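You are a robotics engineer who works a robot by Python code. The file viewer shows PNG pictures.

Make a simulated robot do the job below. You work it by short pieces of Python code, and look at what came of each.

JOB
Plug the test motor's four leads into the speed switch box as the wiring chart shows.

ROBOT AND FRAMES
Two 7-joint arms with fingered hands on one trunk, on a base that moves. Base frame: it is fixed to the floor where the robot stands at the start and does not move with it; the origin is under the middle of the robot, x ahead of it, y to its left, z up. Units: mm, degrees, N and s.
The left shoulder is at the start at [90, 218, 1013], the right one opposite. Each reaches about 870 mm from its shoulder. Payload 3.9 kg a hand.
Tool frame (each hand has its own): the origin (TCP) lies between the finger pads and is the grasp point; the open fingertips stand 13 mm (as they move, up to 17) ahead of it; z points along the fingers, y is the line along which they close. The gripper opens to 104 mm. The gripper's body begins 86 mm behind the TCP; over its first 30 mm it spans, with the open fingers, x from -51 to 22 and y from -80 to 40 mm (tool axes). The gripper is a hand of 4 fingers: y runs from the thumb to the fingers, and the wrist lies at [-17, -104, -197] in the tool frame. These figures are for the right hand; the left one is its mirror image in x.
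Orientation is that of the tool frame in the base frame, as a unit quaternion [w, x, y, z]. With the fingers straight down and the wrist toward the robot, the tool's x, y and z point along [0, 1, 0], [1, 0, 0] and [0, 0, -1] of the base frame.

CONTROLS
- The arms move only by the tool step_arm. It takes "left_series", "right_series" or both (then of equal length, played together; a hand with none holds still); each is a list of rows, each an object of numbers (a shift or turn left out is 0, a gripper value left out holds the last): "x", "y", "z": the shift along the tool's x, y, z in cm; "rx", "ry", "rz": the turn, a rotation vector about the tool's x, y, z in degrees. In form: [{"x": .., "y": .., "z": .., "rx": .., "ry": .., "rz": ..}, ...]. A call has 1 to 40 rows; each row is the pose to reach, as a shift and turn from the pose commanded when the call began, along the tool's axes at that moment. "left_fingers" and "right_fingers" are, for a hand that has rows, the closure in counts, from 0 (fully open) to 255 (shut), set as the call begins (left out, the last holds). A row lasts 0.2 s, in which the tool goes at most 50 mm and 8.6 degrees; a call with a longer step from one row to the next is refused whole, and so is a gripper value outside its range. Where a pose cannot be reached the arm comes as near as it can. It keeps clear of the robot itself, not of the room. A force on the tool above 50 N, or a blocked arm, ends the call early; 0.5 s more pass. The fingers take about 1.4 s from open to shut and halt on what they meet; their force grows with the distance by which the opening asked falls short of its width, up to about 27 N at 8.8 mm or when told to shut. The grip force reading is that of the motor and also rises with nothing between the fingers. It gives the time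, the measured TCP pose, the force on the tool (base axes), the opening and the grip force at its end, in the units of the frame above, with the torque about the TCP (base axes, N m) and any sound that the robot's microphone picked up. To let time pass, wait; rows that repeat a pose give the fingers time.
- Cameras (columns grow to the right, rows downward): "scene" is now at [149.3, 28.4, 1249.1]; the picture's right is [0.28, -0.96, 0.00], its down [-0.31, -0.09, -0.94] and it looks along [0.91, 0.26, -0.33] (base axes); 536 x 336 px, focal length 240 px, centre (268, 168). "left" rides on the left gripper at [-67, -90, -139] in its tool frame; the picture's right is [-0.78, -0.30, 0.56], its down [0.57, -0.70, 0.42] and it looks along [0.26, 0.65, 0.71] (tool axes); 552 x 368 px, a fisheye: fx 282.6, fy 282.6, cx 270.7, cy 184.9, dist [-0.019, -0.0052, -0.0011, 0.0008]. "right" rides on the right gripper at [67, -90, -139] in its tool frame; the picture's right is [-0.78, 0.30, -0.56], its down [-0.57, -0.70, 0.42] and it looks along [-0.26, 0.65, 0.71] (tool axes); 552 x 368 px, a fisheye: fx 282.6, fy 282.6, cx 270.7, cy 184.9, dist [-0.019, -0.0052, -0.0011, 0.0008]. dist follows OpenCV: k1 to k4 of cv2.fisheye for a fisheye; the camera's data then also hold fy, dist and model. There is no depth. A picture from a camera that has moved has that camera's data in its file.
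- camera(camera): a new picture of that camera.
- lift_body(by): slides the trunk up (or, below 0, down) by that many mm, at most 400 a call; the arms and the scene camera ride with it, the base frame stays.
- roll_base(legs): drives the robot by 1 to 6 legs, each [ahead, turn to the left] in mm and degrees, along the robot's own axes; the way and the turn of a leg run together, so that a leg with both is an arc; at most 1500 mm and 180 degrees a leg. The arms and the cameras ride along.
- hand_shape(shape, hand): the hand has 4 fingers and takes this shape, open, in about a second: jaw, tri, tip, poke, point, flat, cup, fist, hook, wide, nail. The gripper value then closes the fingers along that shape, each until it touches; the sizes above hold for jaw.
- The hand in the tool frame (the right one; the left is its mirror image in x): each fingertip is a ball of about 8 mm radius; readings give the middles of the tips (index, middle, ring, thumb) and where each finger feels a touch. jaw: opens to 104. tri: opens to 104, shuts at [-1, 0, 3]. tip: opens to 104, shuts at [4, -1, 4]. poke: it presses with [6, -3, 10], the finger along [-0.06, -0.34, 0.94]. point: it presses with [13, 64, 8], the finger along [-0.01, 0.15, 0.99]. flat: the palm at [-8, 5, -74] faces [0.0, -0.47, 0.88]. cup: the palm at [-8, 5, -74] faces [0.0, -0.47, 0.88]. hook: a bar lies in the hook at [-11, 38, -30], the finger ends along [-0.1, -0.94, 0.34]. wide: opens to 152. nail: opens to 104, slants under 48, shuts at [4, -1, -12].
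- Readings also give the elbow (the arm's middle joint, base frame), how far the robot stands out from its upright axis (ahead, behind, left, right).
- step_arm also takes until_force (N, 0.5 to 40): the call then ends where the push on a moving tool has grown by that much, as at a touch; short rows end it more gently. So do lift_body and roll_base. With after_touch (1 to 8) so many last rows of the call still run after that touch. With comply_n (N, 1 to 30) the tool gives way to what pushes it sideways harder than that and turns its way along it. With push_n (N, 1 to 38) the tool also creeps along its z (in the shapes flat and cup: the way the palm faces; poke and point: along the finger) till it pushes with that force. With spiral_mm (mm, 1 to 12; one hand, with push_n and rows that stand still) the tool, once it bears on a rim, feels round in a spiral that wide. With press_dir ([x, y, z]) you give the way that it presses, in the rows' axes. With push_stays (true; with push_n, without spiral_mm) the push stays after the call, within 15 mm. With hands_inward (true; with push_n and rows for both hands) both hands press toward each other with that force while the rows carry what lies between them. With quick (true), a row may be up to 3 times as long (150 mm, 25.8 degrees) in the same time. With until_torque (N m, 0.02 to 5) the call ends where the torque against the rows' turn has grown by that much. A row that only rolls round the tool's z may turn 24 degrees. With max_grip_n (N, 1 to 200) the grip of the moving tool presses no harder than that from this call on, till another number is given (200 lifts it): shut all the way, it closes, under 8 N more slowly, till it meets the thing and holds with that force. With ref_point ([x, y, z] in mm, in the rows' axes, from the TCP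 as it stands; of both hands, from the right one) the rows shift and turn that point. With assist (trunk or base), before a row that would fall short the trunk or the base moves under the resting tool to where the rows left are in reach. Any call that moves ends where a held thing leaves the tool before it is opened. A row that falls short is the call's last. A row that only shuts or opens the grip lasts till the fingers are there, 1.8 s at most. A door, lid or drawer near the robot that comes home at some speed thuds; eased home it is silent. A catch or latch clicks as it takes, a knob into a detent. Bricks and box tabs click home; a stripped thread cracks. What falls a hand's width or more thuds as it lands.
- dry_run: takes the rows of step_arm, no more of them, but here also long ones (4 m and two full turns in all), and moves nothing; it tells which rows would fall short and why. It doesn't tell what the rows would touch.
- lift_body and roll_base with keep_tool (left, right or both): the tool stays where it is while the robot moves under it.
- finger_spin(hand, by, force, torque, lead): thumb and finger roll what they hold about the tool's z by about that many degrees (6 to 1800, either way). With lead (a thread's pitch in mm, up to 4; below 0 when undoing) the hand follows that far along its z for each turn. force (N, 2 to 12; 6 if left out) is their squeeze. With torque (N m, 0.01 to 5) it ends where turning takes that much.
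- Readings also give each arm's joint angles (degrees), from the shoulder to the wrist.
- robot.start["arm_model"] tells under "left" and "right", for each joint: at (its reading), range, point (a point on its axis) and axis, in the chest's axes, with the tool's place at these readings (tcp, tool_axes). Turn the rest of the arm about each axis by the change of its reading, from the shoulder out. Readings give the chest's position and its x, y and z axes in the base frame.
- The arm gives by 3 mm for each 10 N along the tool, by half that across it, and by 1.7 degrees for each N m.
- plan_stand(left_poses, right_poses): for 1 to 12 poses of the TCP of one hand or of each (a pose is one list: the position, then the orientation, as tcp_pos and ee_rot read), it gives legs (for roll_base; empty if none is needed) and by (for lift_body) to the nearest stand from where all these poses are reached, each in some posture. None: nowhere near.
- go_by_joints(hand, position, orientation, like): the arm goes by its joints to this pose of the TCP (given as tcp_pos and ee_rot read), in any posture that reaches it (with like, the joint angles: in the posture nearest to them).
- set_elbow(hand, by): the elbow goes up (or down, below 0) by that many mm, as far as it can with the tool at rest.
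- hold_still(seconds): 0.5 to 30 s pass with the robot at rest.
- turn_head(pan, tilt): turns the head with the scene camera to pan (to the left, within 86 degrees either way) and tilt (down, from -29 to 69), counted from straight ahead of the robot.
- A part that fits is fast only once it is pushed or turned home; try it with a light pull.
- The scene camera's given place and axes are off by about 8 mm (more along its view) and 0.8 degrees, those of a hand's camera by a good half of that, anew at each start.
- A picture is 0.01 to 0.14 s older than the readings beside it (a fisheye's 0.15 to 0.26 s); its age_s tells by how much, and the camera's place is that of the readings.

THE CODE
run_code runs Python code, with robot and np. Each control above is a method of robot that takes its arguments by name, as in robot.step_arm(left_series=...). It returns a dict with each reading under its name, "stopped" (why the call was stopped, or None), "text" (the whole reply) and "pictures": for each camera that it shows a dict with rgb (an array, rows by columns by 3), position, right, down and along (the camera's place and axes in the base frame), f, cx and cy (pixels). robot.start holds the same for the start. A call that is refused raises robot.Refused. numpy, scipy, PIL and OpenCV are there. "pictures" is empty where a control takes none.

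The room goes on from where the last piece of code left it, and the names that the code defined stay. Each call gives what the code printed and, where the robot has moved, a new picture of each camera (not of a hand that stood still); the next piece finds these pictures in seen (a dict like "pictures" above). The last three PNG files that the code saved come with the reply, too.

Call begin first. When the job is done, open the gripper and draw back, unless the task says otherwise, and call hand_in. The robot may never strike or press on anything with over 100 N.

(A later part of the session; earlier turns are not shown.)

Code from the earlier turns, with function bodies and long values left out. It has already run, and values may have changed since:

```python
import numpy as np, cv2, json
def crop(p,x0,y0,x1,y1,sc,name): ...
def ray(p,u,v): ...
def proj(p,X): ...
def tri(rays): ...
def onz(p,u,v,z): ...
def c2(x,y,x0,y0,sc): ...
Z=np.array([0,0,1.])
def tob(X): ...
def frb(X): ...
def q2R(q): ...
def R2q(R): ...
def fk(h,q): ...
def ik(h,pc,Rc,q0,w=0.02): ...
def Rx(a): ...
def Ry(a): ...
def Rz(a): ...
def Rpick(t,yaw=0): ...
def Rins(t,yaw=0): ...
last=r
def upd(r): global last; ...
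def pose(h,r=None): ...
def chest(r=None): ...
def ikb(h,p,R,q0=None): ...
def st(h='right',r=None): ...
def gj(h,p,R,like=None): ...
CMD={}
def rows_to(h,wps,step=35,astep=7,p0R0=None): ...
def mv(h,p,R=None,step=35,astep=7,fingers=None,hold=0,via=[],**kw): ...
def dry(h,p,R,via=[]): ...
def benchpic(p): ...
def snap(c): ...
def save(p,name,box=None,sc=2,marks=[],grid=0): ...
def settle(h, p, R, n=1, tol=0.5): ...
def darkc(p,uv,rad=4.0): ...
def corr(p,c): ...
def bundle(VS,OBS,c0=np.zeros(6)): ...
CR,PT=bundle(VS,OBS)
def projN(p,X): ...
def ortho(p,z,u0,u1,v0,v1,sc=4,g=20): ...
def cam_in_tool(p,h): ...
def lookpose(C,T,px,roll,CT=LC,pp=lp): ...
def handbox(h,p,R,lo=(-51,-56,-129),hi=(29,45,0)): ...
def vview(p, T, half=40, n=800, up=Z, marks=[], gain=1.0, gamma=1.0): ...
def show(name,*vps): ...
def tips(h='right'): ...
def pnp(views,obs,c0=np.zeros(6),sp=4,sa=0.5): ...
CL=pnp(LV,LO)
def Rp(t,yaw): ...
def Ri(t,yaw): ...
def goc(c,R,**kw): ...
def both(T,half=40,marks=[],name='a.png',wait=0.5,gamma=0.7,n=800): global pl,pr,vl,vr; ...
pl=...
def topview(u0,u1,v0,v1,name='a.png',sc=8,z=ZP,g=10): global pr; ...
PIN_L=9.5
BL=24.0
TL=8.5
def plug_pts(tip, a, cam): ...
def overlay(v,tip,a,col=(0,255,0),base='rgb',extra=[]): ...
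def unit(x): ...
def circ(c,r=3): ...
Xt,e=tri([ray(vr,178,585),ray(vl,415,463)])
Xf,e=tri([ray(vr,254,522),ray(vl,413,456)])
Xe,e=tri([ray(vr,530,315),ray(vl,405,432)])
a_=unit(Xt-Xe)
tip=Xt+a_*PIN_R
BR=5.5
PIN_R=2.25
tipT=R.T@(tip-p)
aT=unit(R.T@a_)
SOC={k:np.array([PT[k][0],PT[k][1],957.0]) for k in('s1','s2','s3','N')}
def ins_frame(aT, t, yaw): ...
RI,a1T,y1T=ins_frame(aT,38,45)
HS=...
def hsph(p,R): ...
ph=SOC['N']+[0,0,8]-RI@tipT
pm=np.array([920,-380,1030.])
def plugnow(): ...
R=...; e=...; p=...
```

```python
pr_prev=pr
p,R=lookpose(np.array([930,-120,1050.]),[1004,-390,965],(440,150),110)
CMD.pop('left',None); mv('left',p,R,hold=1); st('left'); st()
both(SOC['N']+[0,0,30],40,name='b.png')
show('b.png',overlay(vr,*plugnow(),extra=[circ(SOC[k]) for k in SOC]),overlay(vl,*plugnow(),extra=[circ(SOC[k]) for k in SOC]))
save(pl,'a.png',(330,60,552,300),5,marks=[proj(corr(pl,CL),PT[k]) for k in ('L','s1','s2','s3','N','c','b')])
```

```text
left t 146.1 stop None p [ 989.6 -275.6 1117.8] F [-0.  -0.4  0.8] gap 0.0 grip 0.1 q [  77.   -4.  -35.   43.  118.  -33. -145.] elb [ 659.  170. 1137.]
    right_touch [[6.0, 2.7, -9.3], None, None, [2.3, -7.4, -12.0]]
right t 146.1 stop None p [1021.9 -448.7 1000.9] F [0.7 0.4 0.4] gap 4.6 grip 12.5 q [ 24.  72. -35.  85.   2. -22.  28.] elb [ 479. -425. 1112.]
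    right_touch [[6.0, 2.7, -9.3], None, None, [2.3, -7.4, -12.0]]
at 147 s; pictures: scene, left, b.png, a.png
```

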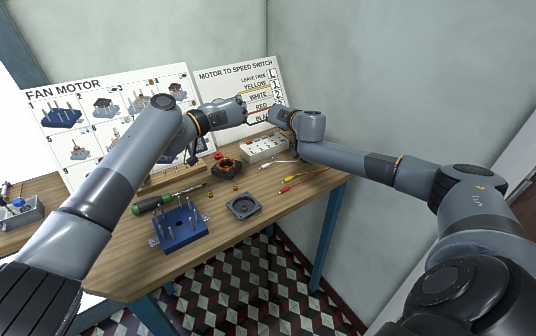

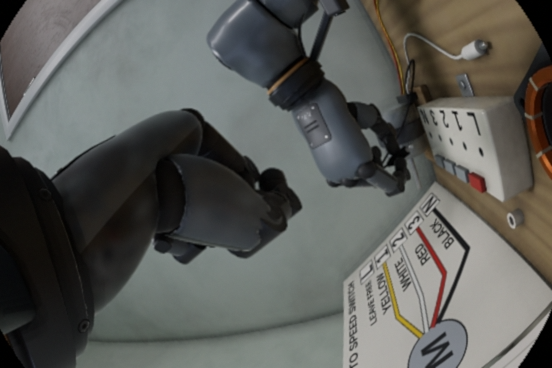

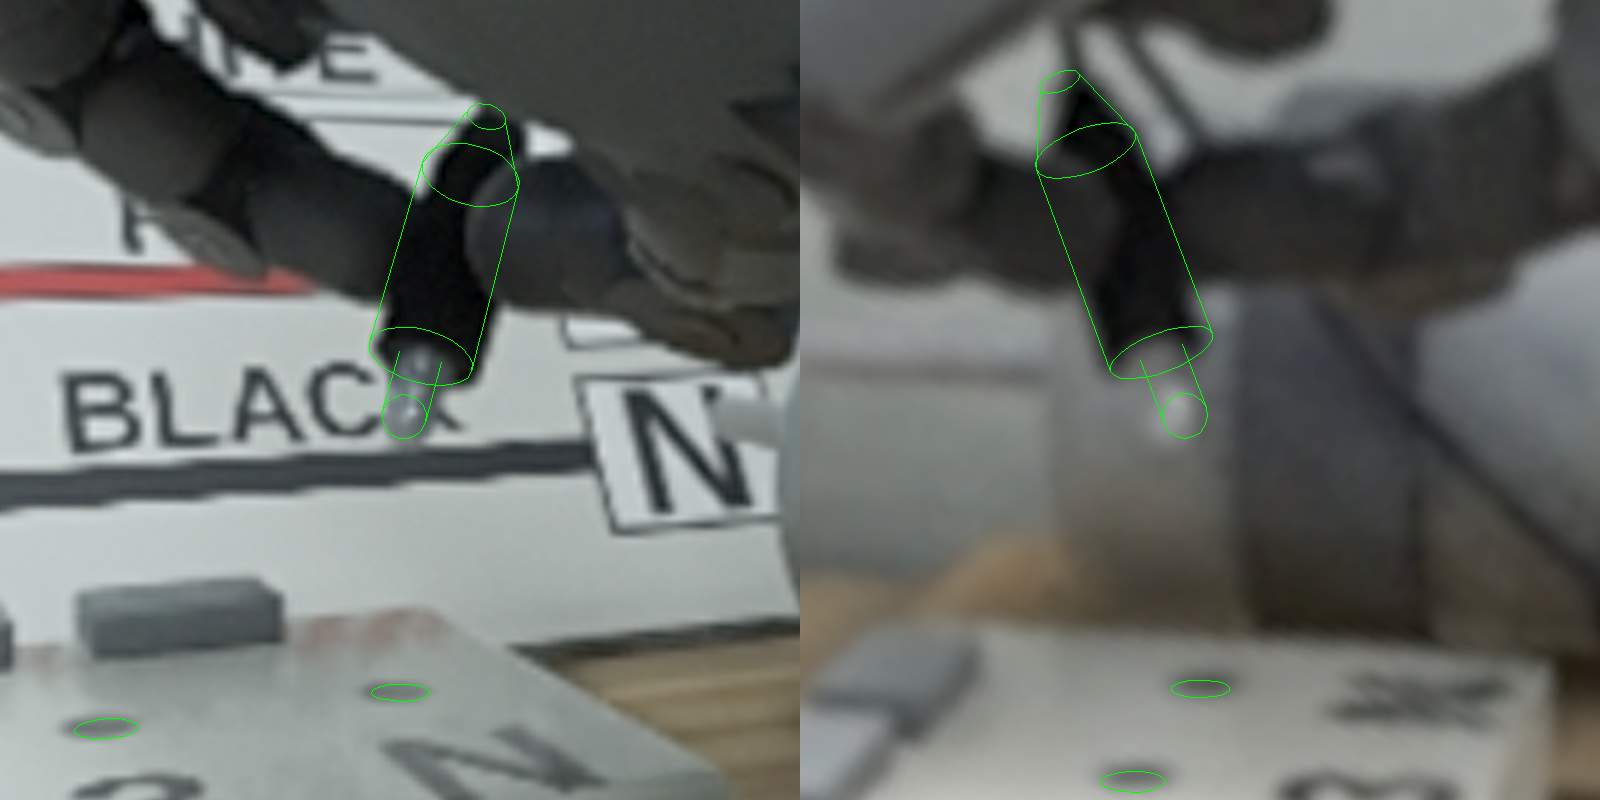

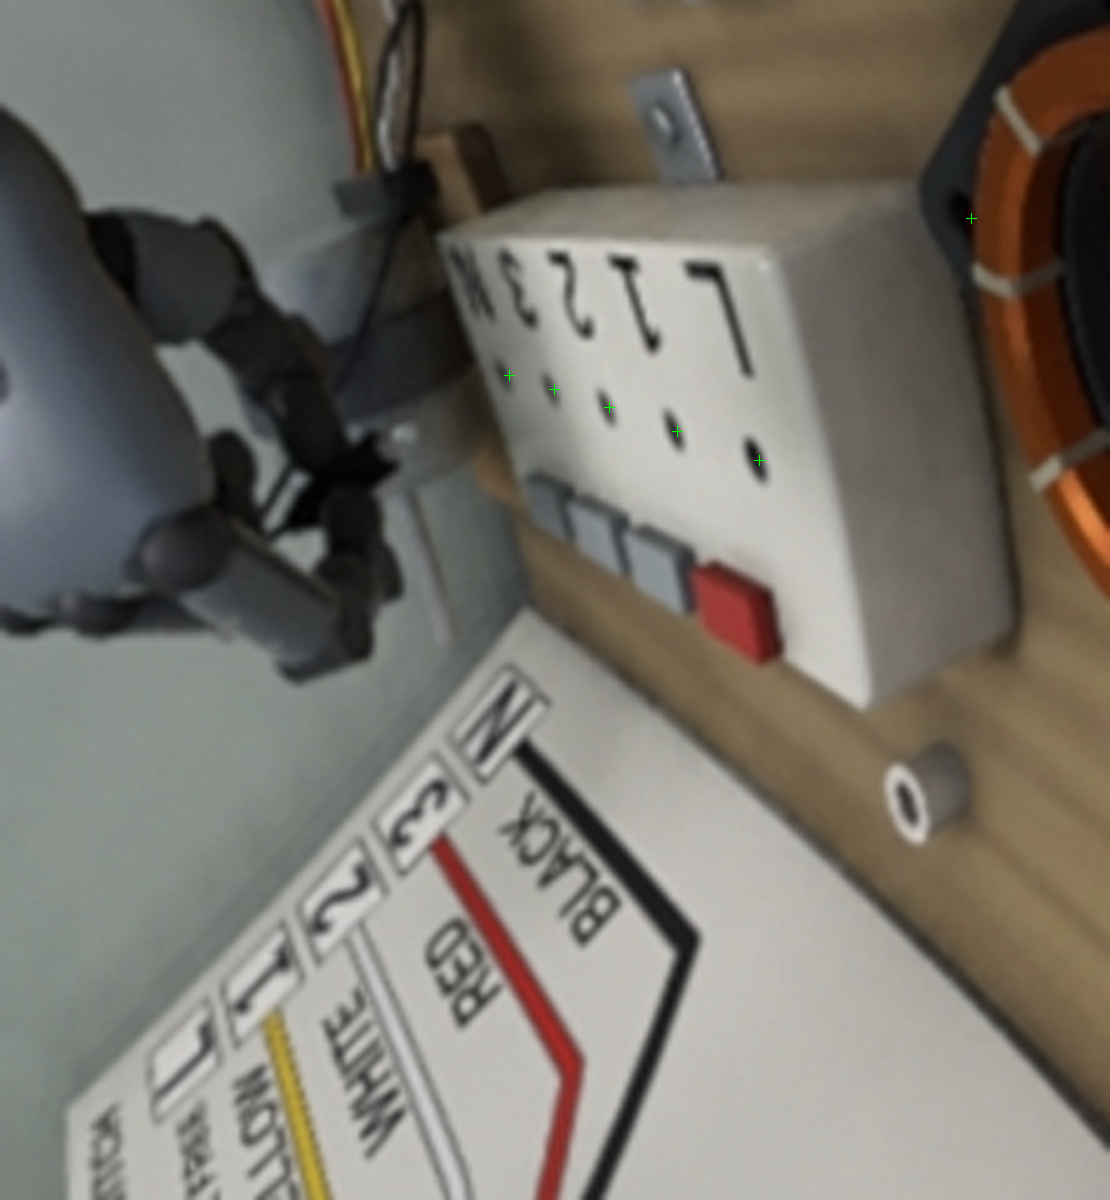

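```python
Xt,e=tri([ray(vr,403,419),ray(vl,375,415)]); p,R=pose('right'); print(Xt,e,plugnow()[0]-plugnow()[1]*PIN_R)
Hs,e=tri([ray(vr,398,691),ray(vl,402,684)]); print('hole',Hs,e)
sphT=R.T@(Xt-p); tipT=sphT+aT*PIN_R
pN=SOC['N']-RI@sphT
CMD['right']=(p,R); mv('right',pN+[0,0,6],RI,step=10,hold=1); settle('right',pN+[0,0,6],RI,1); st()
both(SOC['N']+[0,0,15],25,name='a.png')
show('a.png',overlay(vr,*plugnow(),extra=[circ(SOC[k]) for k in SOC]),overlay(vl,*plugnow(),extra=[circ(SOC[k]) for k in SOC]))
print(pose('right')[0]-pN)
```

```text
[1006.6 -431.9  984.8] [0.2, 0.2] [1005.5 -431.5  985.1]
hole [1003.4 -430.   957.4] [0.2, 0.2]
right t 148.0 stop None p [1020.3 -449.2  978.7] F [-0.8  0.5 -0.1] gap 4.6 grip 11.7 q [ 22.  69. -34.  84.  -2. -20.  28.] elb [ 477. -419. 1099.]
    right_touch [[5.7, 3.0, -9.7], None, None, [1.7, -6.8, -11.9]]
[ 1.1 -1.3  6.4]
at 149 s; pictures: scene, right, a.png
```

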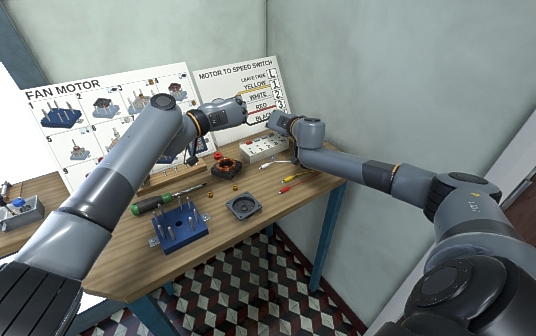

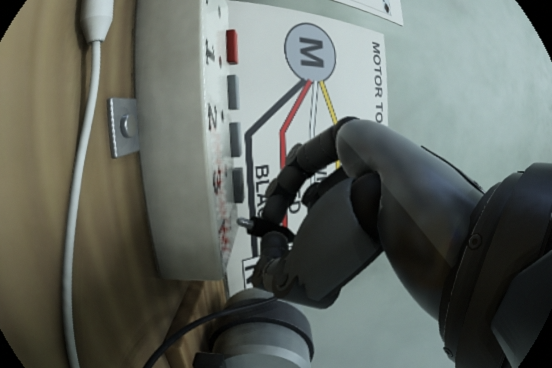

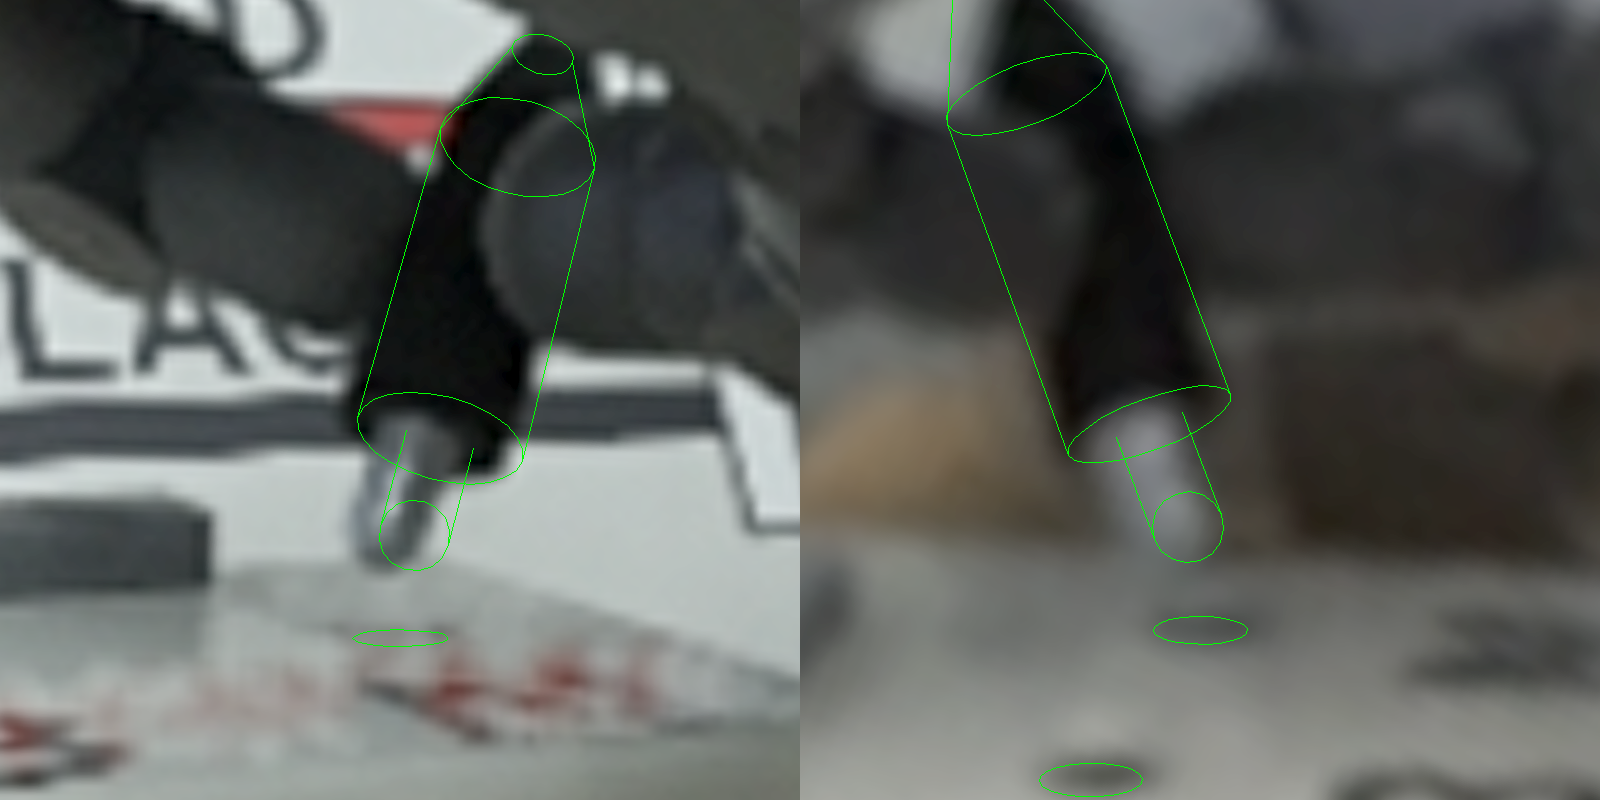

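```python
def rel(d,h='right',**kw):
    # shift from the commanded pose, bench axes
    p,R=pose(h); step=kw.pop('step',10); hold=kw.pop('hold',1)
    ds=[np.array(x,float) for x in (d if np.ndim(d)==2 else [d])]; rows=[]; a=np.zeros(3)
    for b in ds:
        n=max(1,int(np.ceil(np.linalg.norm(b-a)/step-1e-6)))
        for i in range(1,n+1):
            x=R.T@(a+(b-a)*i/n)/10; rows.append(dict(x=float(x[0]),y=float(x[1]),z=float(x[2])))
        a=b
    rows+=[rows[-1]]*hold
    r=upd(robot.step_arm(**{h+'_series':rows},**kw)); CMD.pop(h,None)
    if r['stopped']: print('STOPPED',r['stopped'])
    return r
Xt,e=tri([ray(vr,386,537),ray(vl,374,525)]); print(Xt,e)
H=np.array([1003.5,-430.2,957.2])
d=H-Xt; print(d)
rel([d[0],d[1],-1.5]); st()
rel([0,0,-6],step=0.7,hold=0,until_force=1.8); st()
both(SOC['N']+[0,0,12],25,name='a.png'); st()
show('a.png',overlay(vr,*plugnow(),extra=[circ(SOC[k]) for k in SOC]),overlay(vl,*plugnow(),extra=[circ(SOC[k]) for k in SOC]))
```

```text
[1005.3 -430.1  963.5] [0.3, 0.3]
[-1.8 -0.1 -6.3]
right t 149.3 stop None p [1018.9 -448.4  977.3] F [-0.5 -0.4 -0.3] gap 3.9 grip 12.4 q [ 22.  69. -33.  84.  -2. -20.  28.] elb [ 476. -420. 1098.]
    right_touch [[7.5, 2.9, -9.8], None, None, [3.1, -6.8, -11.4]]
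STOPPED stopped in row 9 (right hand): the force on the tool changed by as much as was asked; the commanded pose now lies on the row's line, as far along as the tool got
right t 151.8 stop stopped in row 9 (right hand): the force on the tool changed by as much as was asked; the commanded pose now lies on the row's line, as far along as the tool got p [1017.7 -447.8  972.2] F [ 0.4 -0.7  1.1] gap 4.4 grip 11.5 q [ 22.  69. -33.  83.  -3. -20.  28.] elb [ 478. -418. 1095.]
    right_touch [[6.5, 3.5, -9.9], None, None, [2.6, -6.7, -11.0]]
right t 152.4 stop None p [1017.7 -448.   972.3] F [-0.1 -0.1  1.3] gap 4.4 grip 11.7 q [ 22.  69. -33.  83.  -3. -20.  28.] elb [ 478. -418. 1095.]
    right_touch [[6.2, 2.8, -10.2], None, None, [1.9, -7.4, -11.6]]
at 152 s; pictures: scene, right, a.png
```

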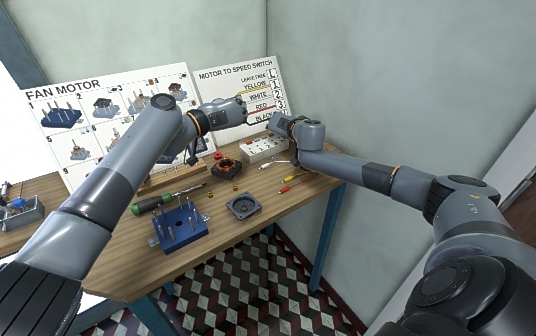

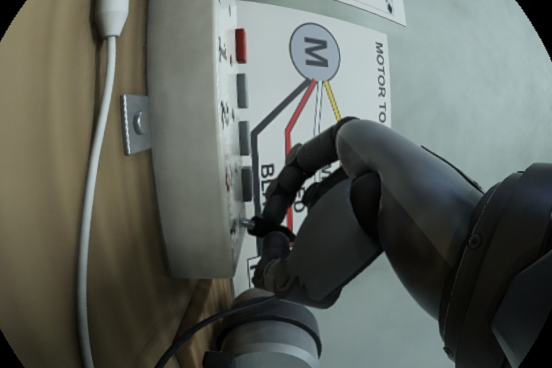

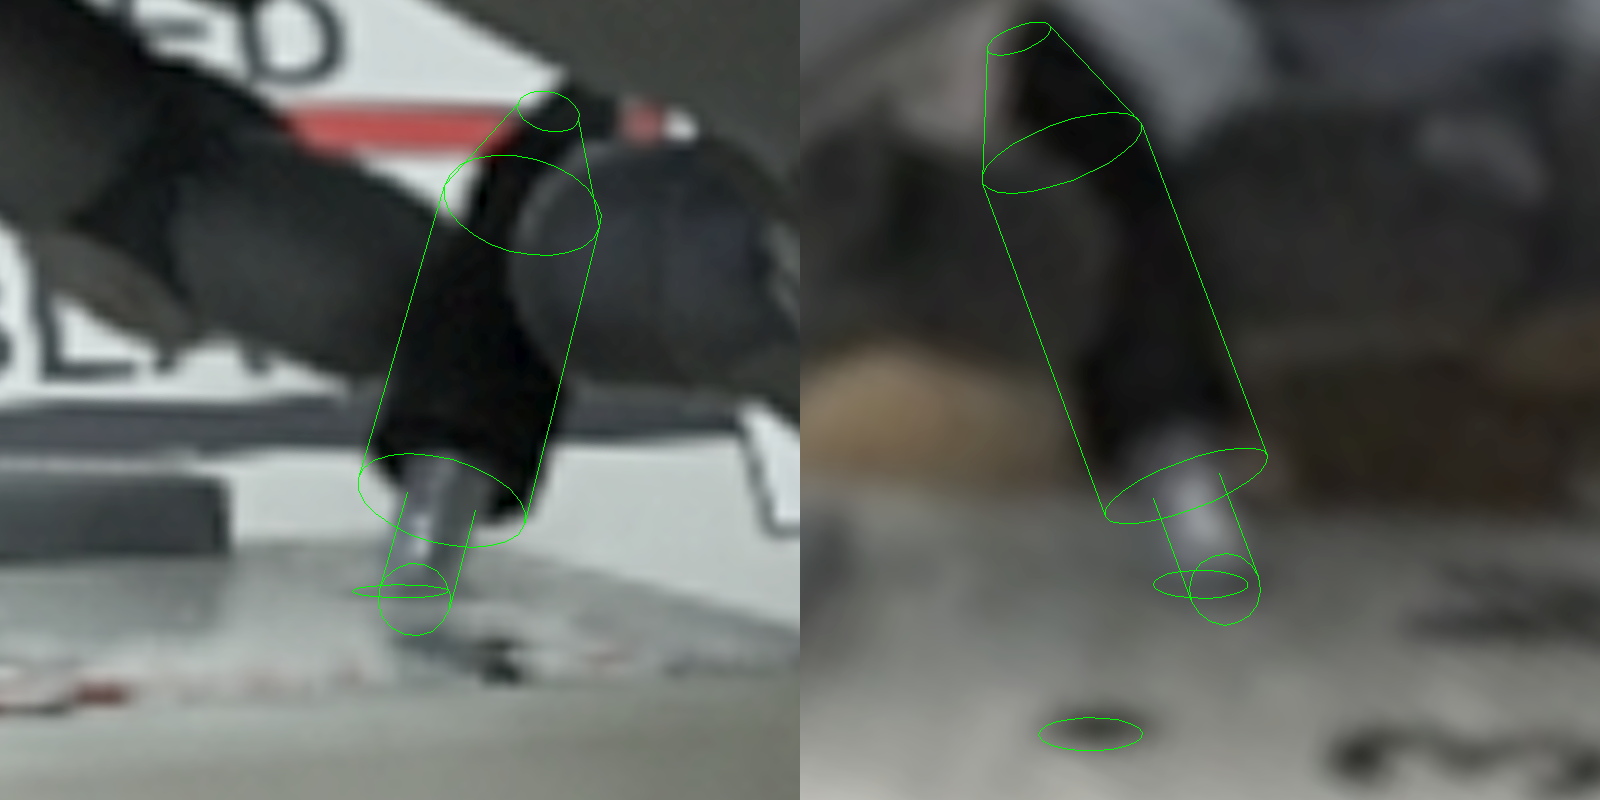

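```python
hdir=Rz(45)@np.array([0,1.,0])
rel(hdir*5+[0,0,1.5],step=1.2,hold=2,until_force=5); st()
both(SOC['N']+[0,0,12],25,name='a.png',wait=0); st()
show('a.png',overlay(vr,*plugnow(),extra=[circ(SOC[k]) for k in SOC]),overlay(vl,*plugnow(),extra=[circ(SOC[k]) for k in SOC]))
```

```text
right t 153.9 stop None p [1015.1 -445.1  973.8] F [ 2.1 -1.5  1.6] gap 4.2 grip 12.1 q [ 21.  69. -32.  84.  -3. -21.  29.] elb [ 477. -420. 1094.]
    right_touch [[6.1, 3.3, -10.2], None, None, [1.8, -6.5, -9.2]]
right t 153.9 stop None p [1015.1 -445.1  973.8] F [ 2.1 -1.5  1.6] gap 4.2 grip 12.1 q [ 21.  69. -32.  84.  -3. -21.  29.] elb [ 477. -420. 1094.]
    right_touch [[6.1, 3.3, -10.2], None, None, [1.8, -6.5, -9.2]]
at 154 s; pictures: scene, right, a.png
```

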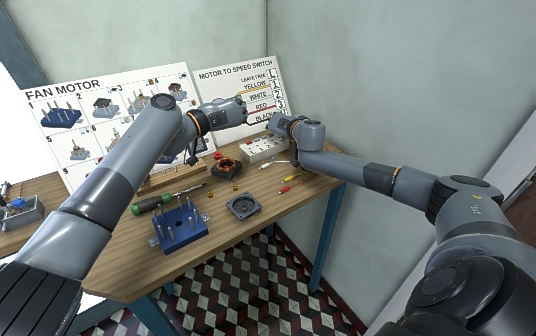

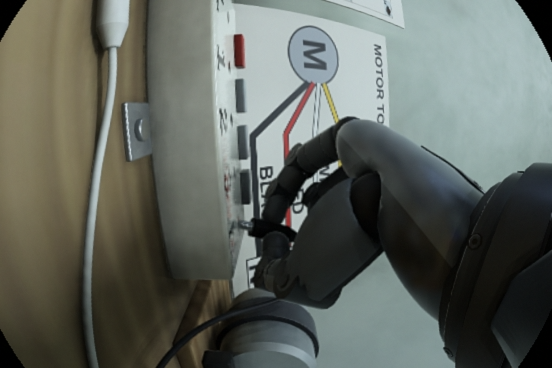

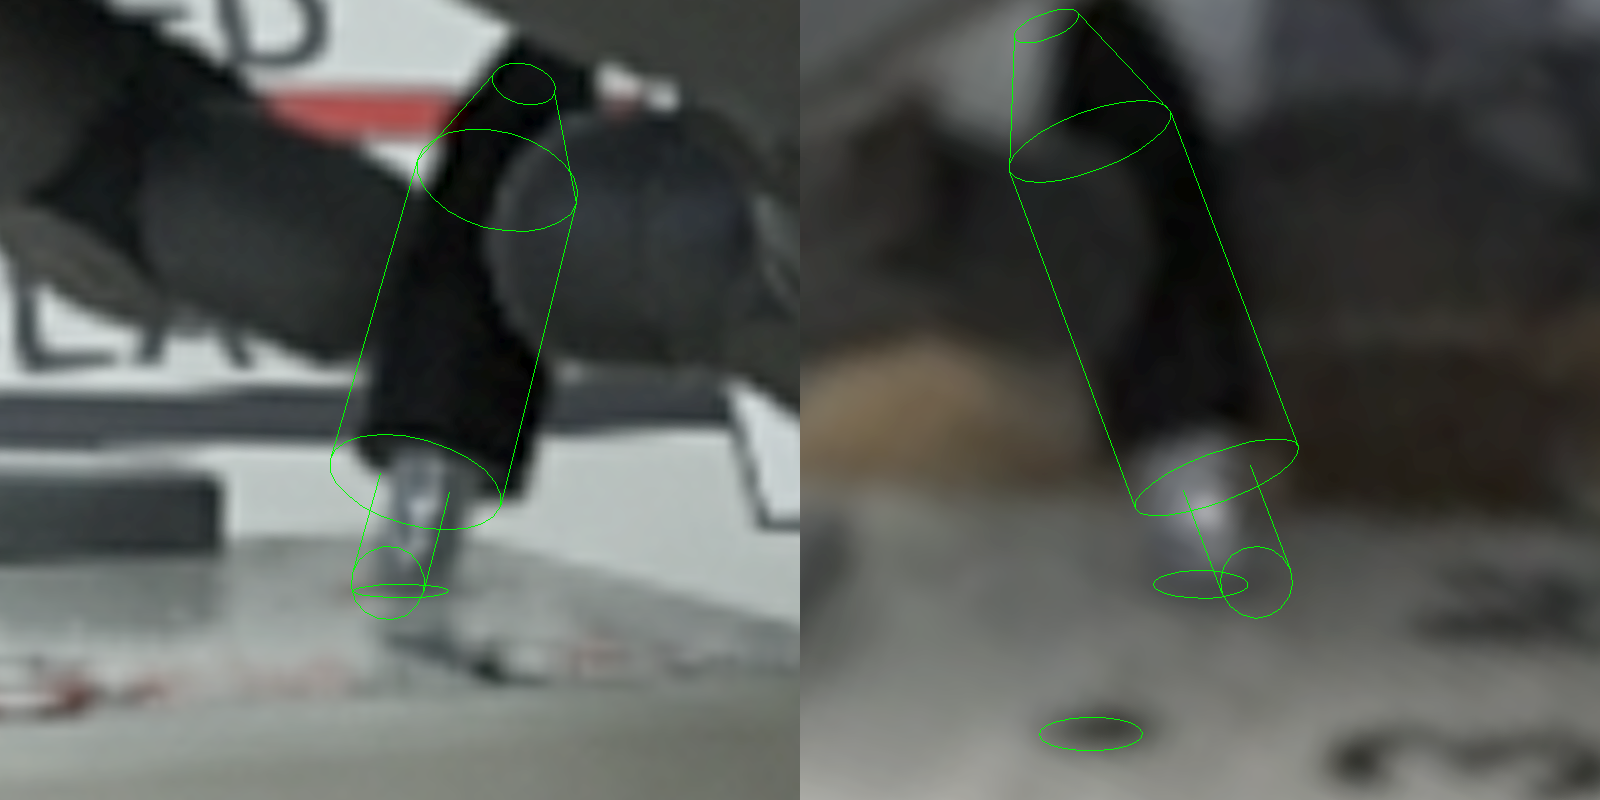

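```python
def pcnow():
    p,R=pose('right'); t=[np.array(x) for x in last.get('right_touch',[None]*4) if x is not None]
    return p+R@(np.mean(t,0) if len(t)==2 else np.array([4,-1.5,-10.5]))
def lean(H):
    d=pcnow()-H; ydir=np.cross(hdir,Z); print('pinch rel. to mouth: h %.1f y %.1f z %.1f  L %.1f tilt %.1f'%(d@hdir,d@ydir,d[2],np.linalg.norm(d),np.degrees(np.arctan2(-d@hdir,d[2]))))
lean(H)
rel(hdir*4.5+[0,0,1.6],step=1.2,hold=1,until_force=4); st(); lean(H)
both(SOC['N']+[0,0,12],25,name='a.png',wait=0)
show('a.png',overlay(vr,H-Z*2,-Z,extra=[circ(SOC[k]) for k in SOC]),overlay(vl,H-Z*2,-Z,extra=[circ(SOC[k]) for k in SOC]))
```

```text
pinch rel. to mouth: h -8.4 y -2.3 z 18.9  L 20.8 tilt 24.0
right t 155.2 stop None p [1012.2 -441.2  975.6] F [ 3.3 -2.1  1. ] gap 3.7 grip 12.4 q [ 20.  70. -32.  86.  -3. -22.  29.] elb [ 468. -421. 1098.]
    right_touch [[6.0, 3.3, -9.1], None, None, [2.2, -7.8, -8.9]]
pinch rel. to mouth: h -3.9 y -2.2 z 19.9  L 20.4 tilt 11.2
at 155 s; pictures: scene, right, a.png
```

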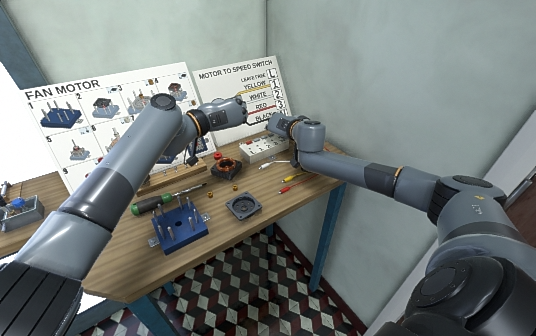

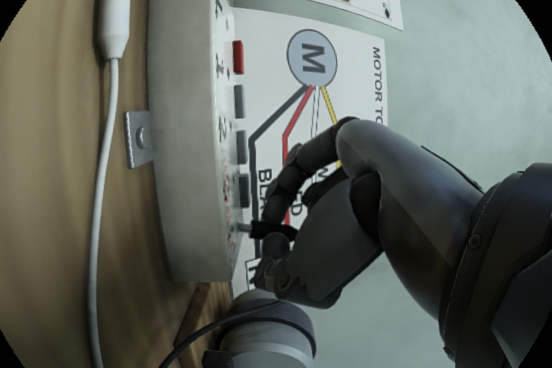

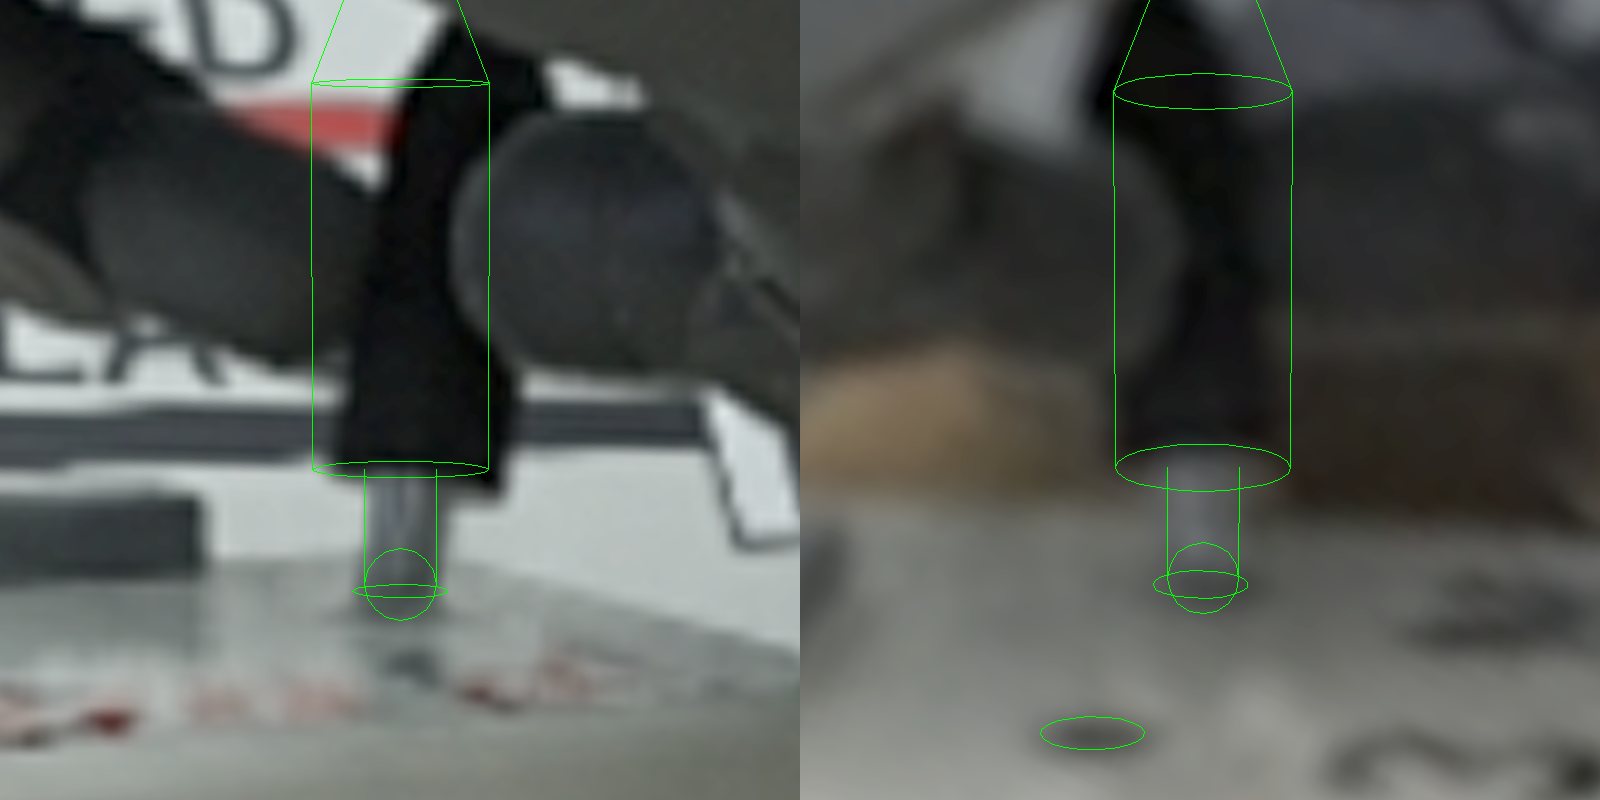

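```python
Xa,e=tri([ray(vr,478,125),ray(vl,372,110)]); Xb,e2=tri([ray(vr,420,490),ray(vl,398,478)]); print(Xa-H,e,Xb-H,e2)
ax=unit(Xa-Xb); off=ax[:2]/ax[2]*20.5; print(off)
rel([-off[0],-off[1],0.0],step=1.0,hold=1,until_force=4); st(); lean(H)
both(SOC['N']+[0,0,12],25,name='a.png',wait=0)
show('a.png',overlay(vr,H-Z*3,-Z,extra=[circ(SOC[k]) for k in SOC]),overlay(vl,H-Z*3,-Z,extra=[circ(SOC[k]) for k in SOC]))
```

```text
[ 3.4 -6.9 28.9] [0.2, 0.2] [ 0.7 -1.7  6.2] [0.1, 0.1]
[ 2.5 -4.7]
right t 156.7 stop None p [1009.7 -439.4  975.6] F [ 2.9 -2.8  2.4] gap 3.6 grip 11.9 q [ 20.  70. -32.  87.  -4. -22.  29.] elb [ 472. -422. 1094.]
    right_touch [[6.6, 3.2, -7.7], None, None, [2.7, -7.7, -8.5]]
pinch rel. to mouth: h -1.3 y -2.4 z 19.0  L 19.2 tilt 3.9
at 157 s; pictures: scene, right, a.png
```

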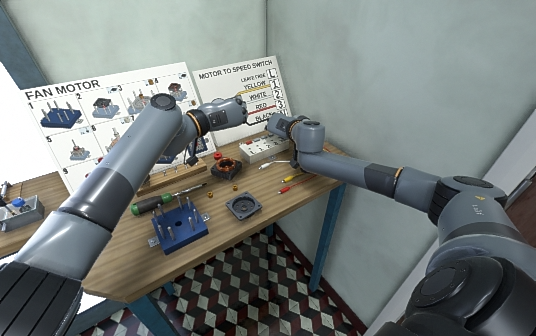

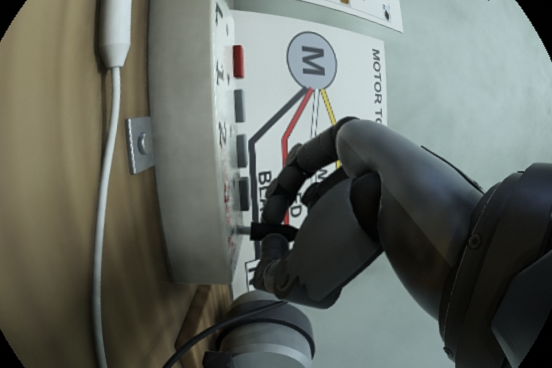

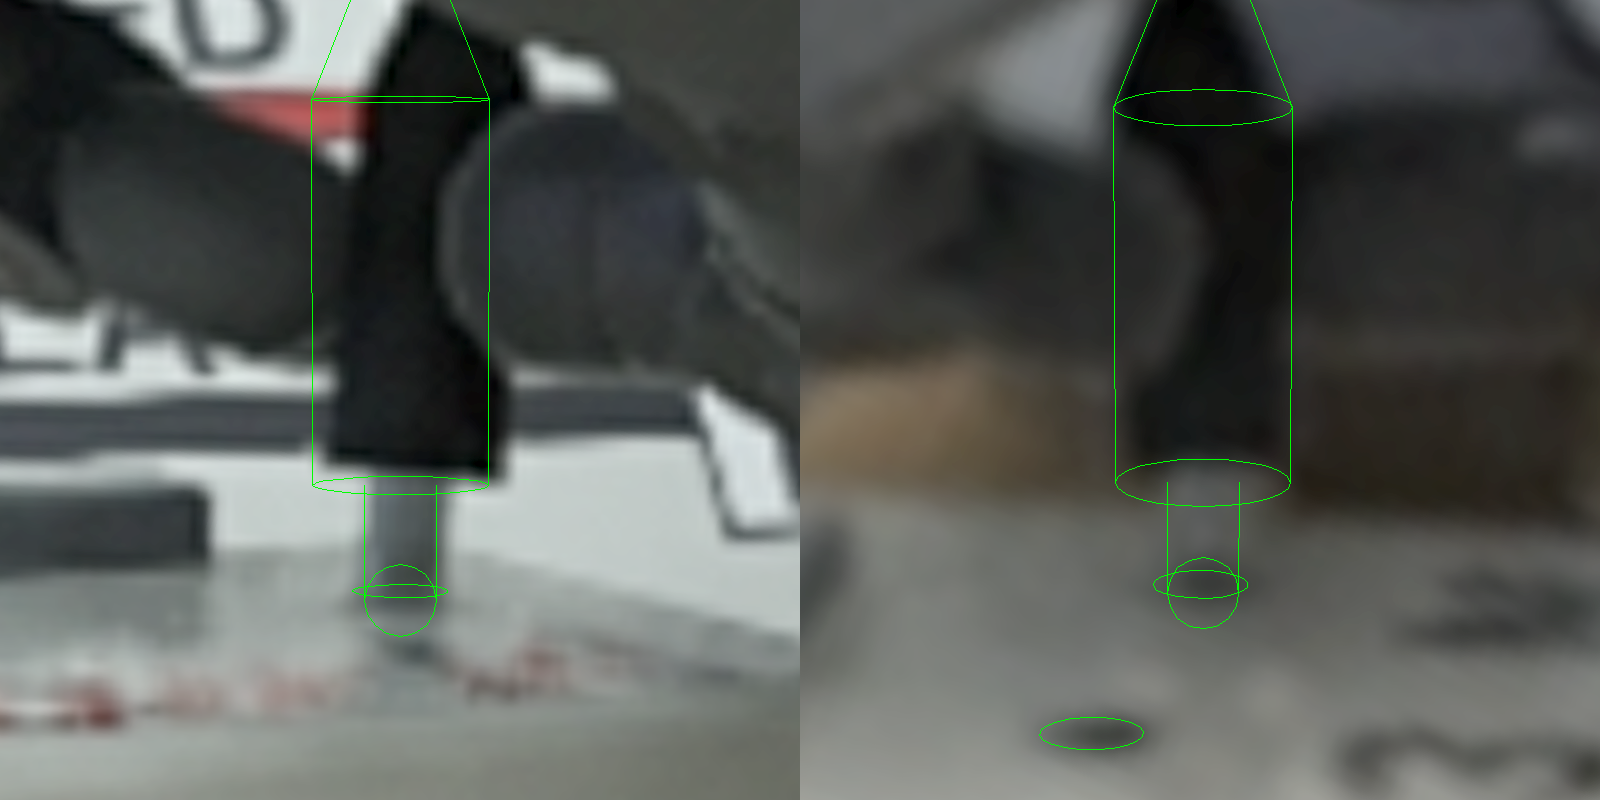

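```python
rel([[-0.5,2.0,-0.5]],step=1.0,hold=1); st(); lean(H)
rel([0,0,-9],step=1.0,hold=0,until_force=6); st(); lean(H)
both(SOC['N']+[0,0,12],25,name='a.png',wait=0)
show('a.png',overlay(vr,H-Z*9.5,-Z,extra=[circ(SOC[k]) for k in SOC]),overlay(vl,H-Z*9.5,-Z,extra=[circ(SOC[k]) for k in SOC]))
print([l for l in last['text'].split('\n') if 'sound' in l or 'heard' in l])
```

```text
right t 157.6 stop None p [1008.7 -436.6  975.2] F [ 1.7 -3.9  2.5] gap 3.6 grip 12.0 q [ 20.  69. -32.  87.  -4. -22.  29.] elb [ 467. -423. 1091.]
    right_touch [[6.0, 2.9, -7.1], None, None, [3.2, -7.8, -8.0]]
pinch rel. to mouth: h 0.9 y -1.4 z 18.2  L 18.3 tilt -2.9
right t 159.7 stop None p [1007.4 -434.3  969.9] F [ 0.7 -1.3  6.8] gap 3.3 grip 11.6 q [ 19.  68. -31.  87.  -5. -22.  30.] elb [ 468. -419. 1089.]
    right_touch [[5.1, 2.7, -7.3], None, None, [0.9, -6.9, -6.8]]
pinch rel. to mouth: h 2.2 y -0.9 z 14.0  L 14.1 tilt -8.8
[]
at 160 s; pictures: scene, right, a.png
```

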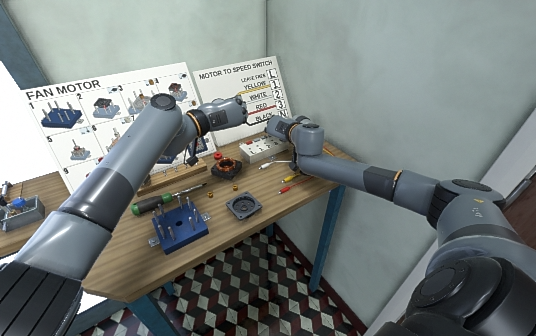

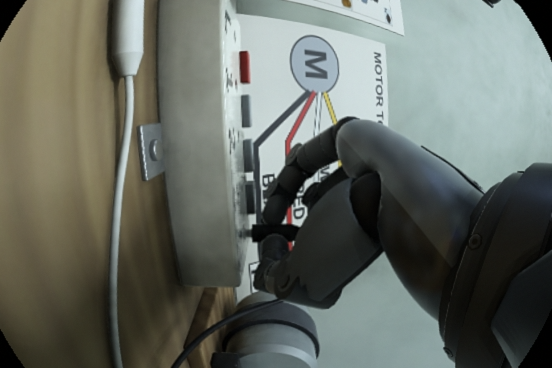

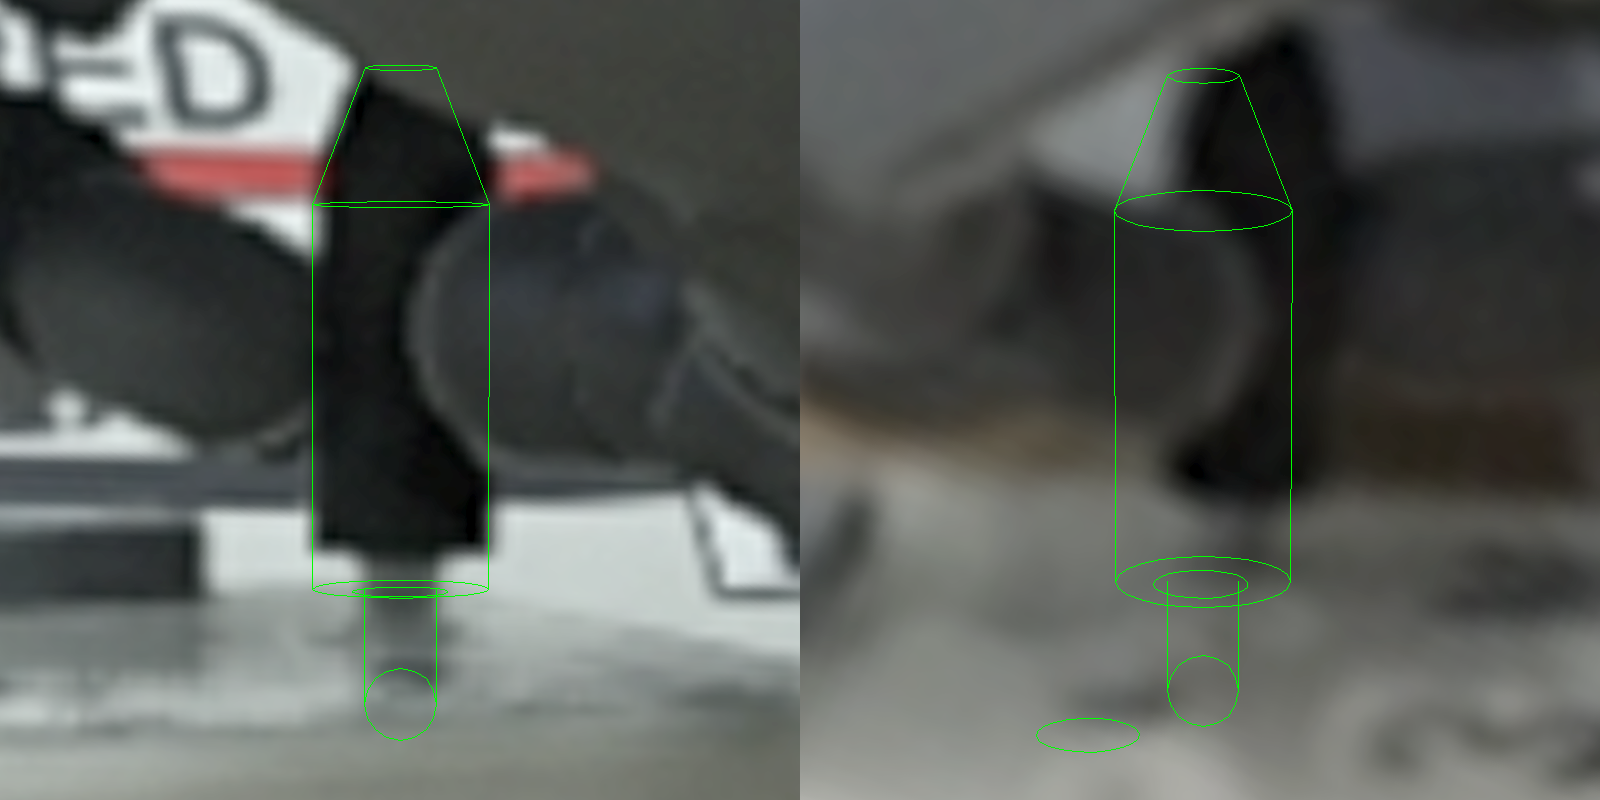

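```python
both(SOC['N']+[0,0,10],32,name='a.png',wait=0.5); st(); st('left')
show('a.png',overlay(vr,H-Z*9.5,-Z,extra=[circ(SOC[k]) for k in SOC]),overlay(vl,H-Z*9.5,-Z,extra=[circ(SOC[k]) for k in SOC]))
save(pl,'b.png',(370,80,520,220),7,marks=[proj(corr(pl,CL),PT[k]) for k in ('L','s1','s2','s3','N')])
print(last['text'])
```

```text
right t 160.2 stop None p [1007.4 -434.3  969.9] F [ 0.5 -0.8  5.5] gap 3.3 grip 11.9 q [ 19.  68. -31.  87.  -5. -22.  30.] elb [ 469. -419. 1087.]
    right_touch [[4.9, 3.2, -6.6], None, None, [1.1, -6.8, -7.3]]
left t 160.2 stop None p [ 989.4 -277.5 1118.5] F [ 0.  -0.1 -0.2] gap 0.0 grip 0.1 q [  77.   -4.  -35.   43.  118.  -33. -145.] elb [ 659.  170. 1137.]
    right_touch [[4.9, 3.2, -6.6], None, None, [1.1, -6.8, -7.3]]
time_s: 160.2
left_tcp_pos: [943.6, 407.0, 1118.5]
left_ee_rot: [0.096, 0.748, 0.048, 0.655]
left_ft_force: [0.5, 0.2, -0.3]
left_mean force: [0.09, -0.1, -0.22]
left_wrist_torque: [-0.02, -0.02, 0.0]
left_finger_gap: 0.0
left_grip_force: 0.1
left_shape: fist
left_fingertips: [[-7.9, -5.0, -55.6], [11.3, -7.2, -55.0], [29.9, -8.3, -61.8], [-21.1, 16.5, -18.0]]
left_joint angles: [77.4, -4.4, -34.7, 42.9, 117.7, -32.9, -144.6]
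left_elbow: [405.4, 546.6, 1136.7]
right_tcp_pos: [1056.2, 296.5, 969.9]
right_ee_rot: [0.45, 0.215, 0.864, 0.062]
right_ft_force: [0.2, 0.0, 5.9]
right_mean force: [0.94, -0.31, 5.46]
right_wrist_torque: [0.0, 0.06, 0.02]
right_finger_gap: 3.3
right_grip_force: 11.9
right_shape: nail
right_fingertips: [[8.0, 7.8, -11.2], [-10.3, -2.3, -56.9], [-30.3, -3.9, -64.1], [-2.7, -13.0, -13.0]]
right_touch: [[4.9, 3.2, -6.6], -, -, [1.1, -6.8, -7.3]]
right_joint angles: [19.0, 68.4, -30.9, 86.6, -4.9, -22.2, 29.5]
right_elbow: [628.6, -30.4, 1087.2]
trunk travel left (down, up): [-644.0, 296.0]
robot x, y, heading: [200.0, 240.5, 38.7]
stands out: [729.0, 243.0, 300.0, 550.0]
chest position: [199.3, 240.2, 1190.5]
chest axes: [[0.7798, 0.6261, 0.0006], [-0.6261, 0.7798, -0.0003], [-0.0006, -0.0002, 1.0]]
head pan, tilt: [-34.9, 39.9]
at 160 s; pictures: scene, a.png, b.png
```

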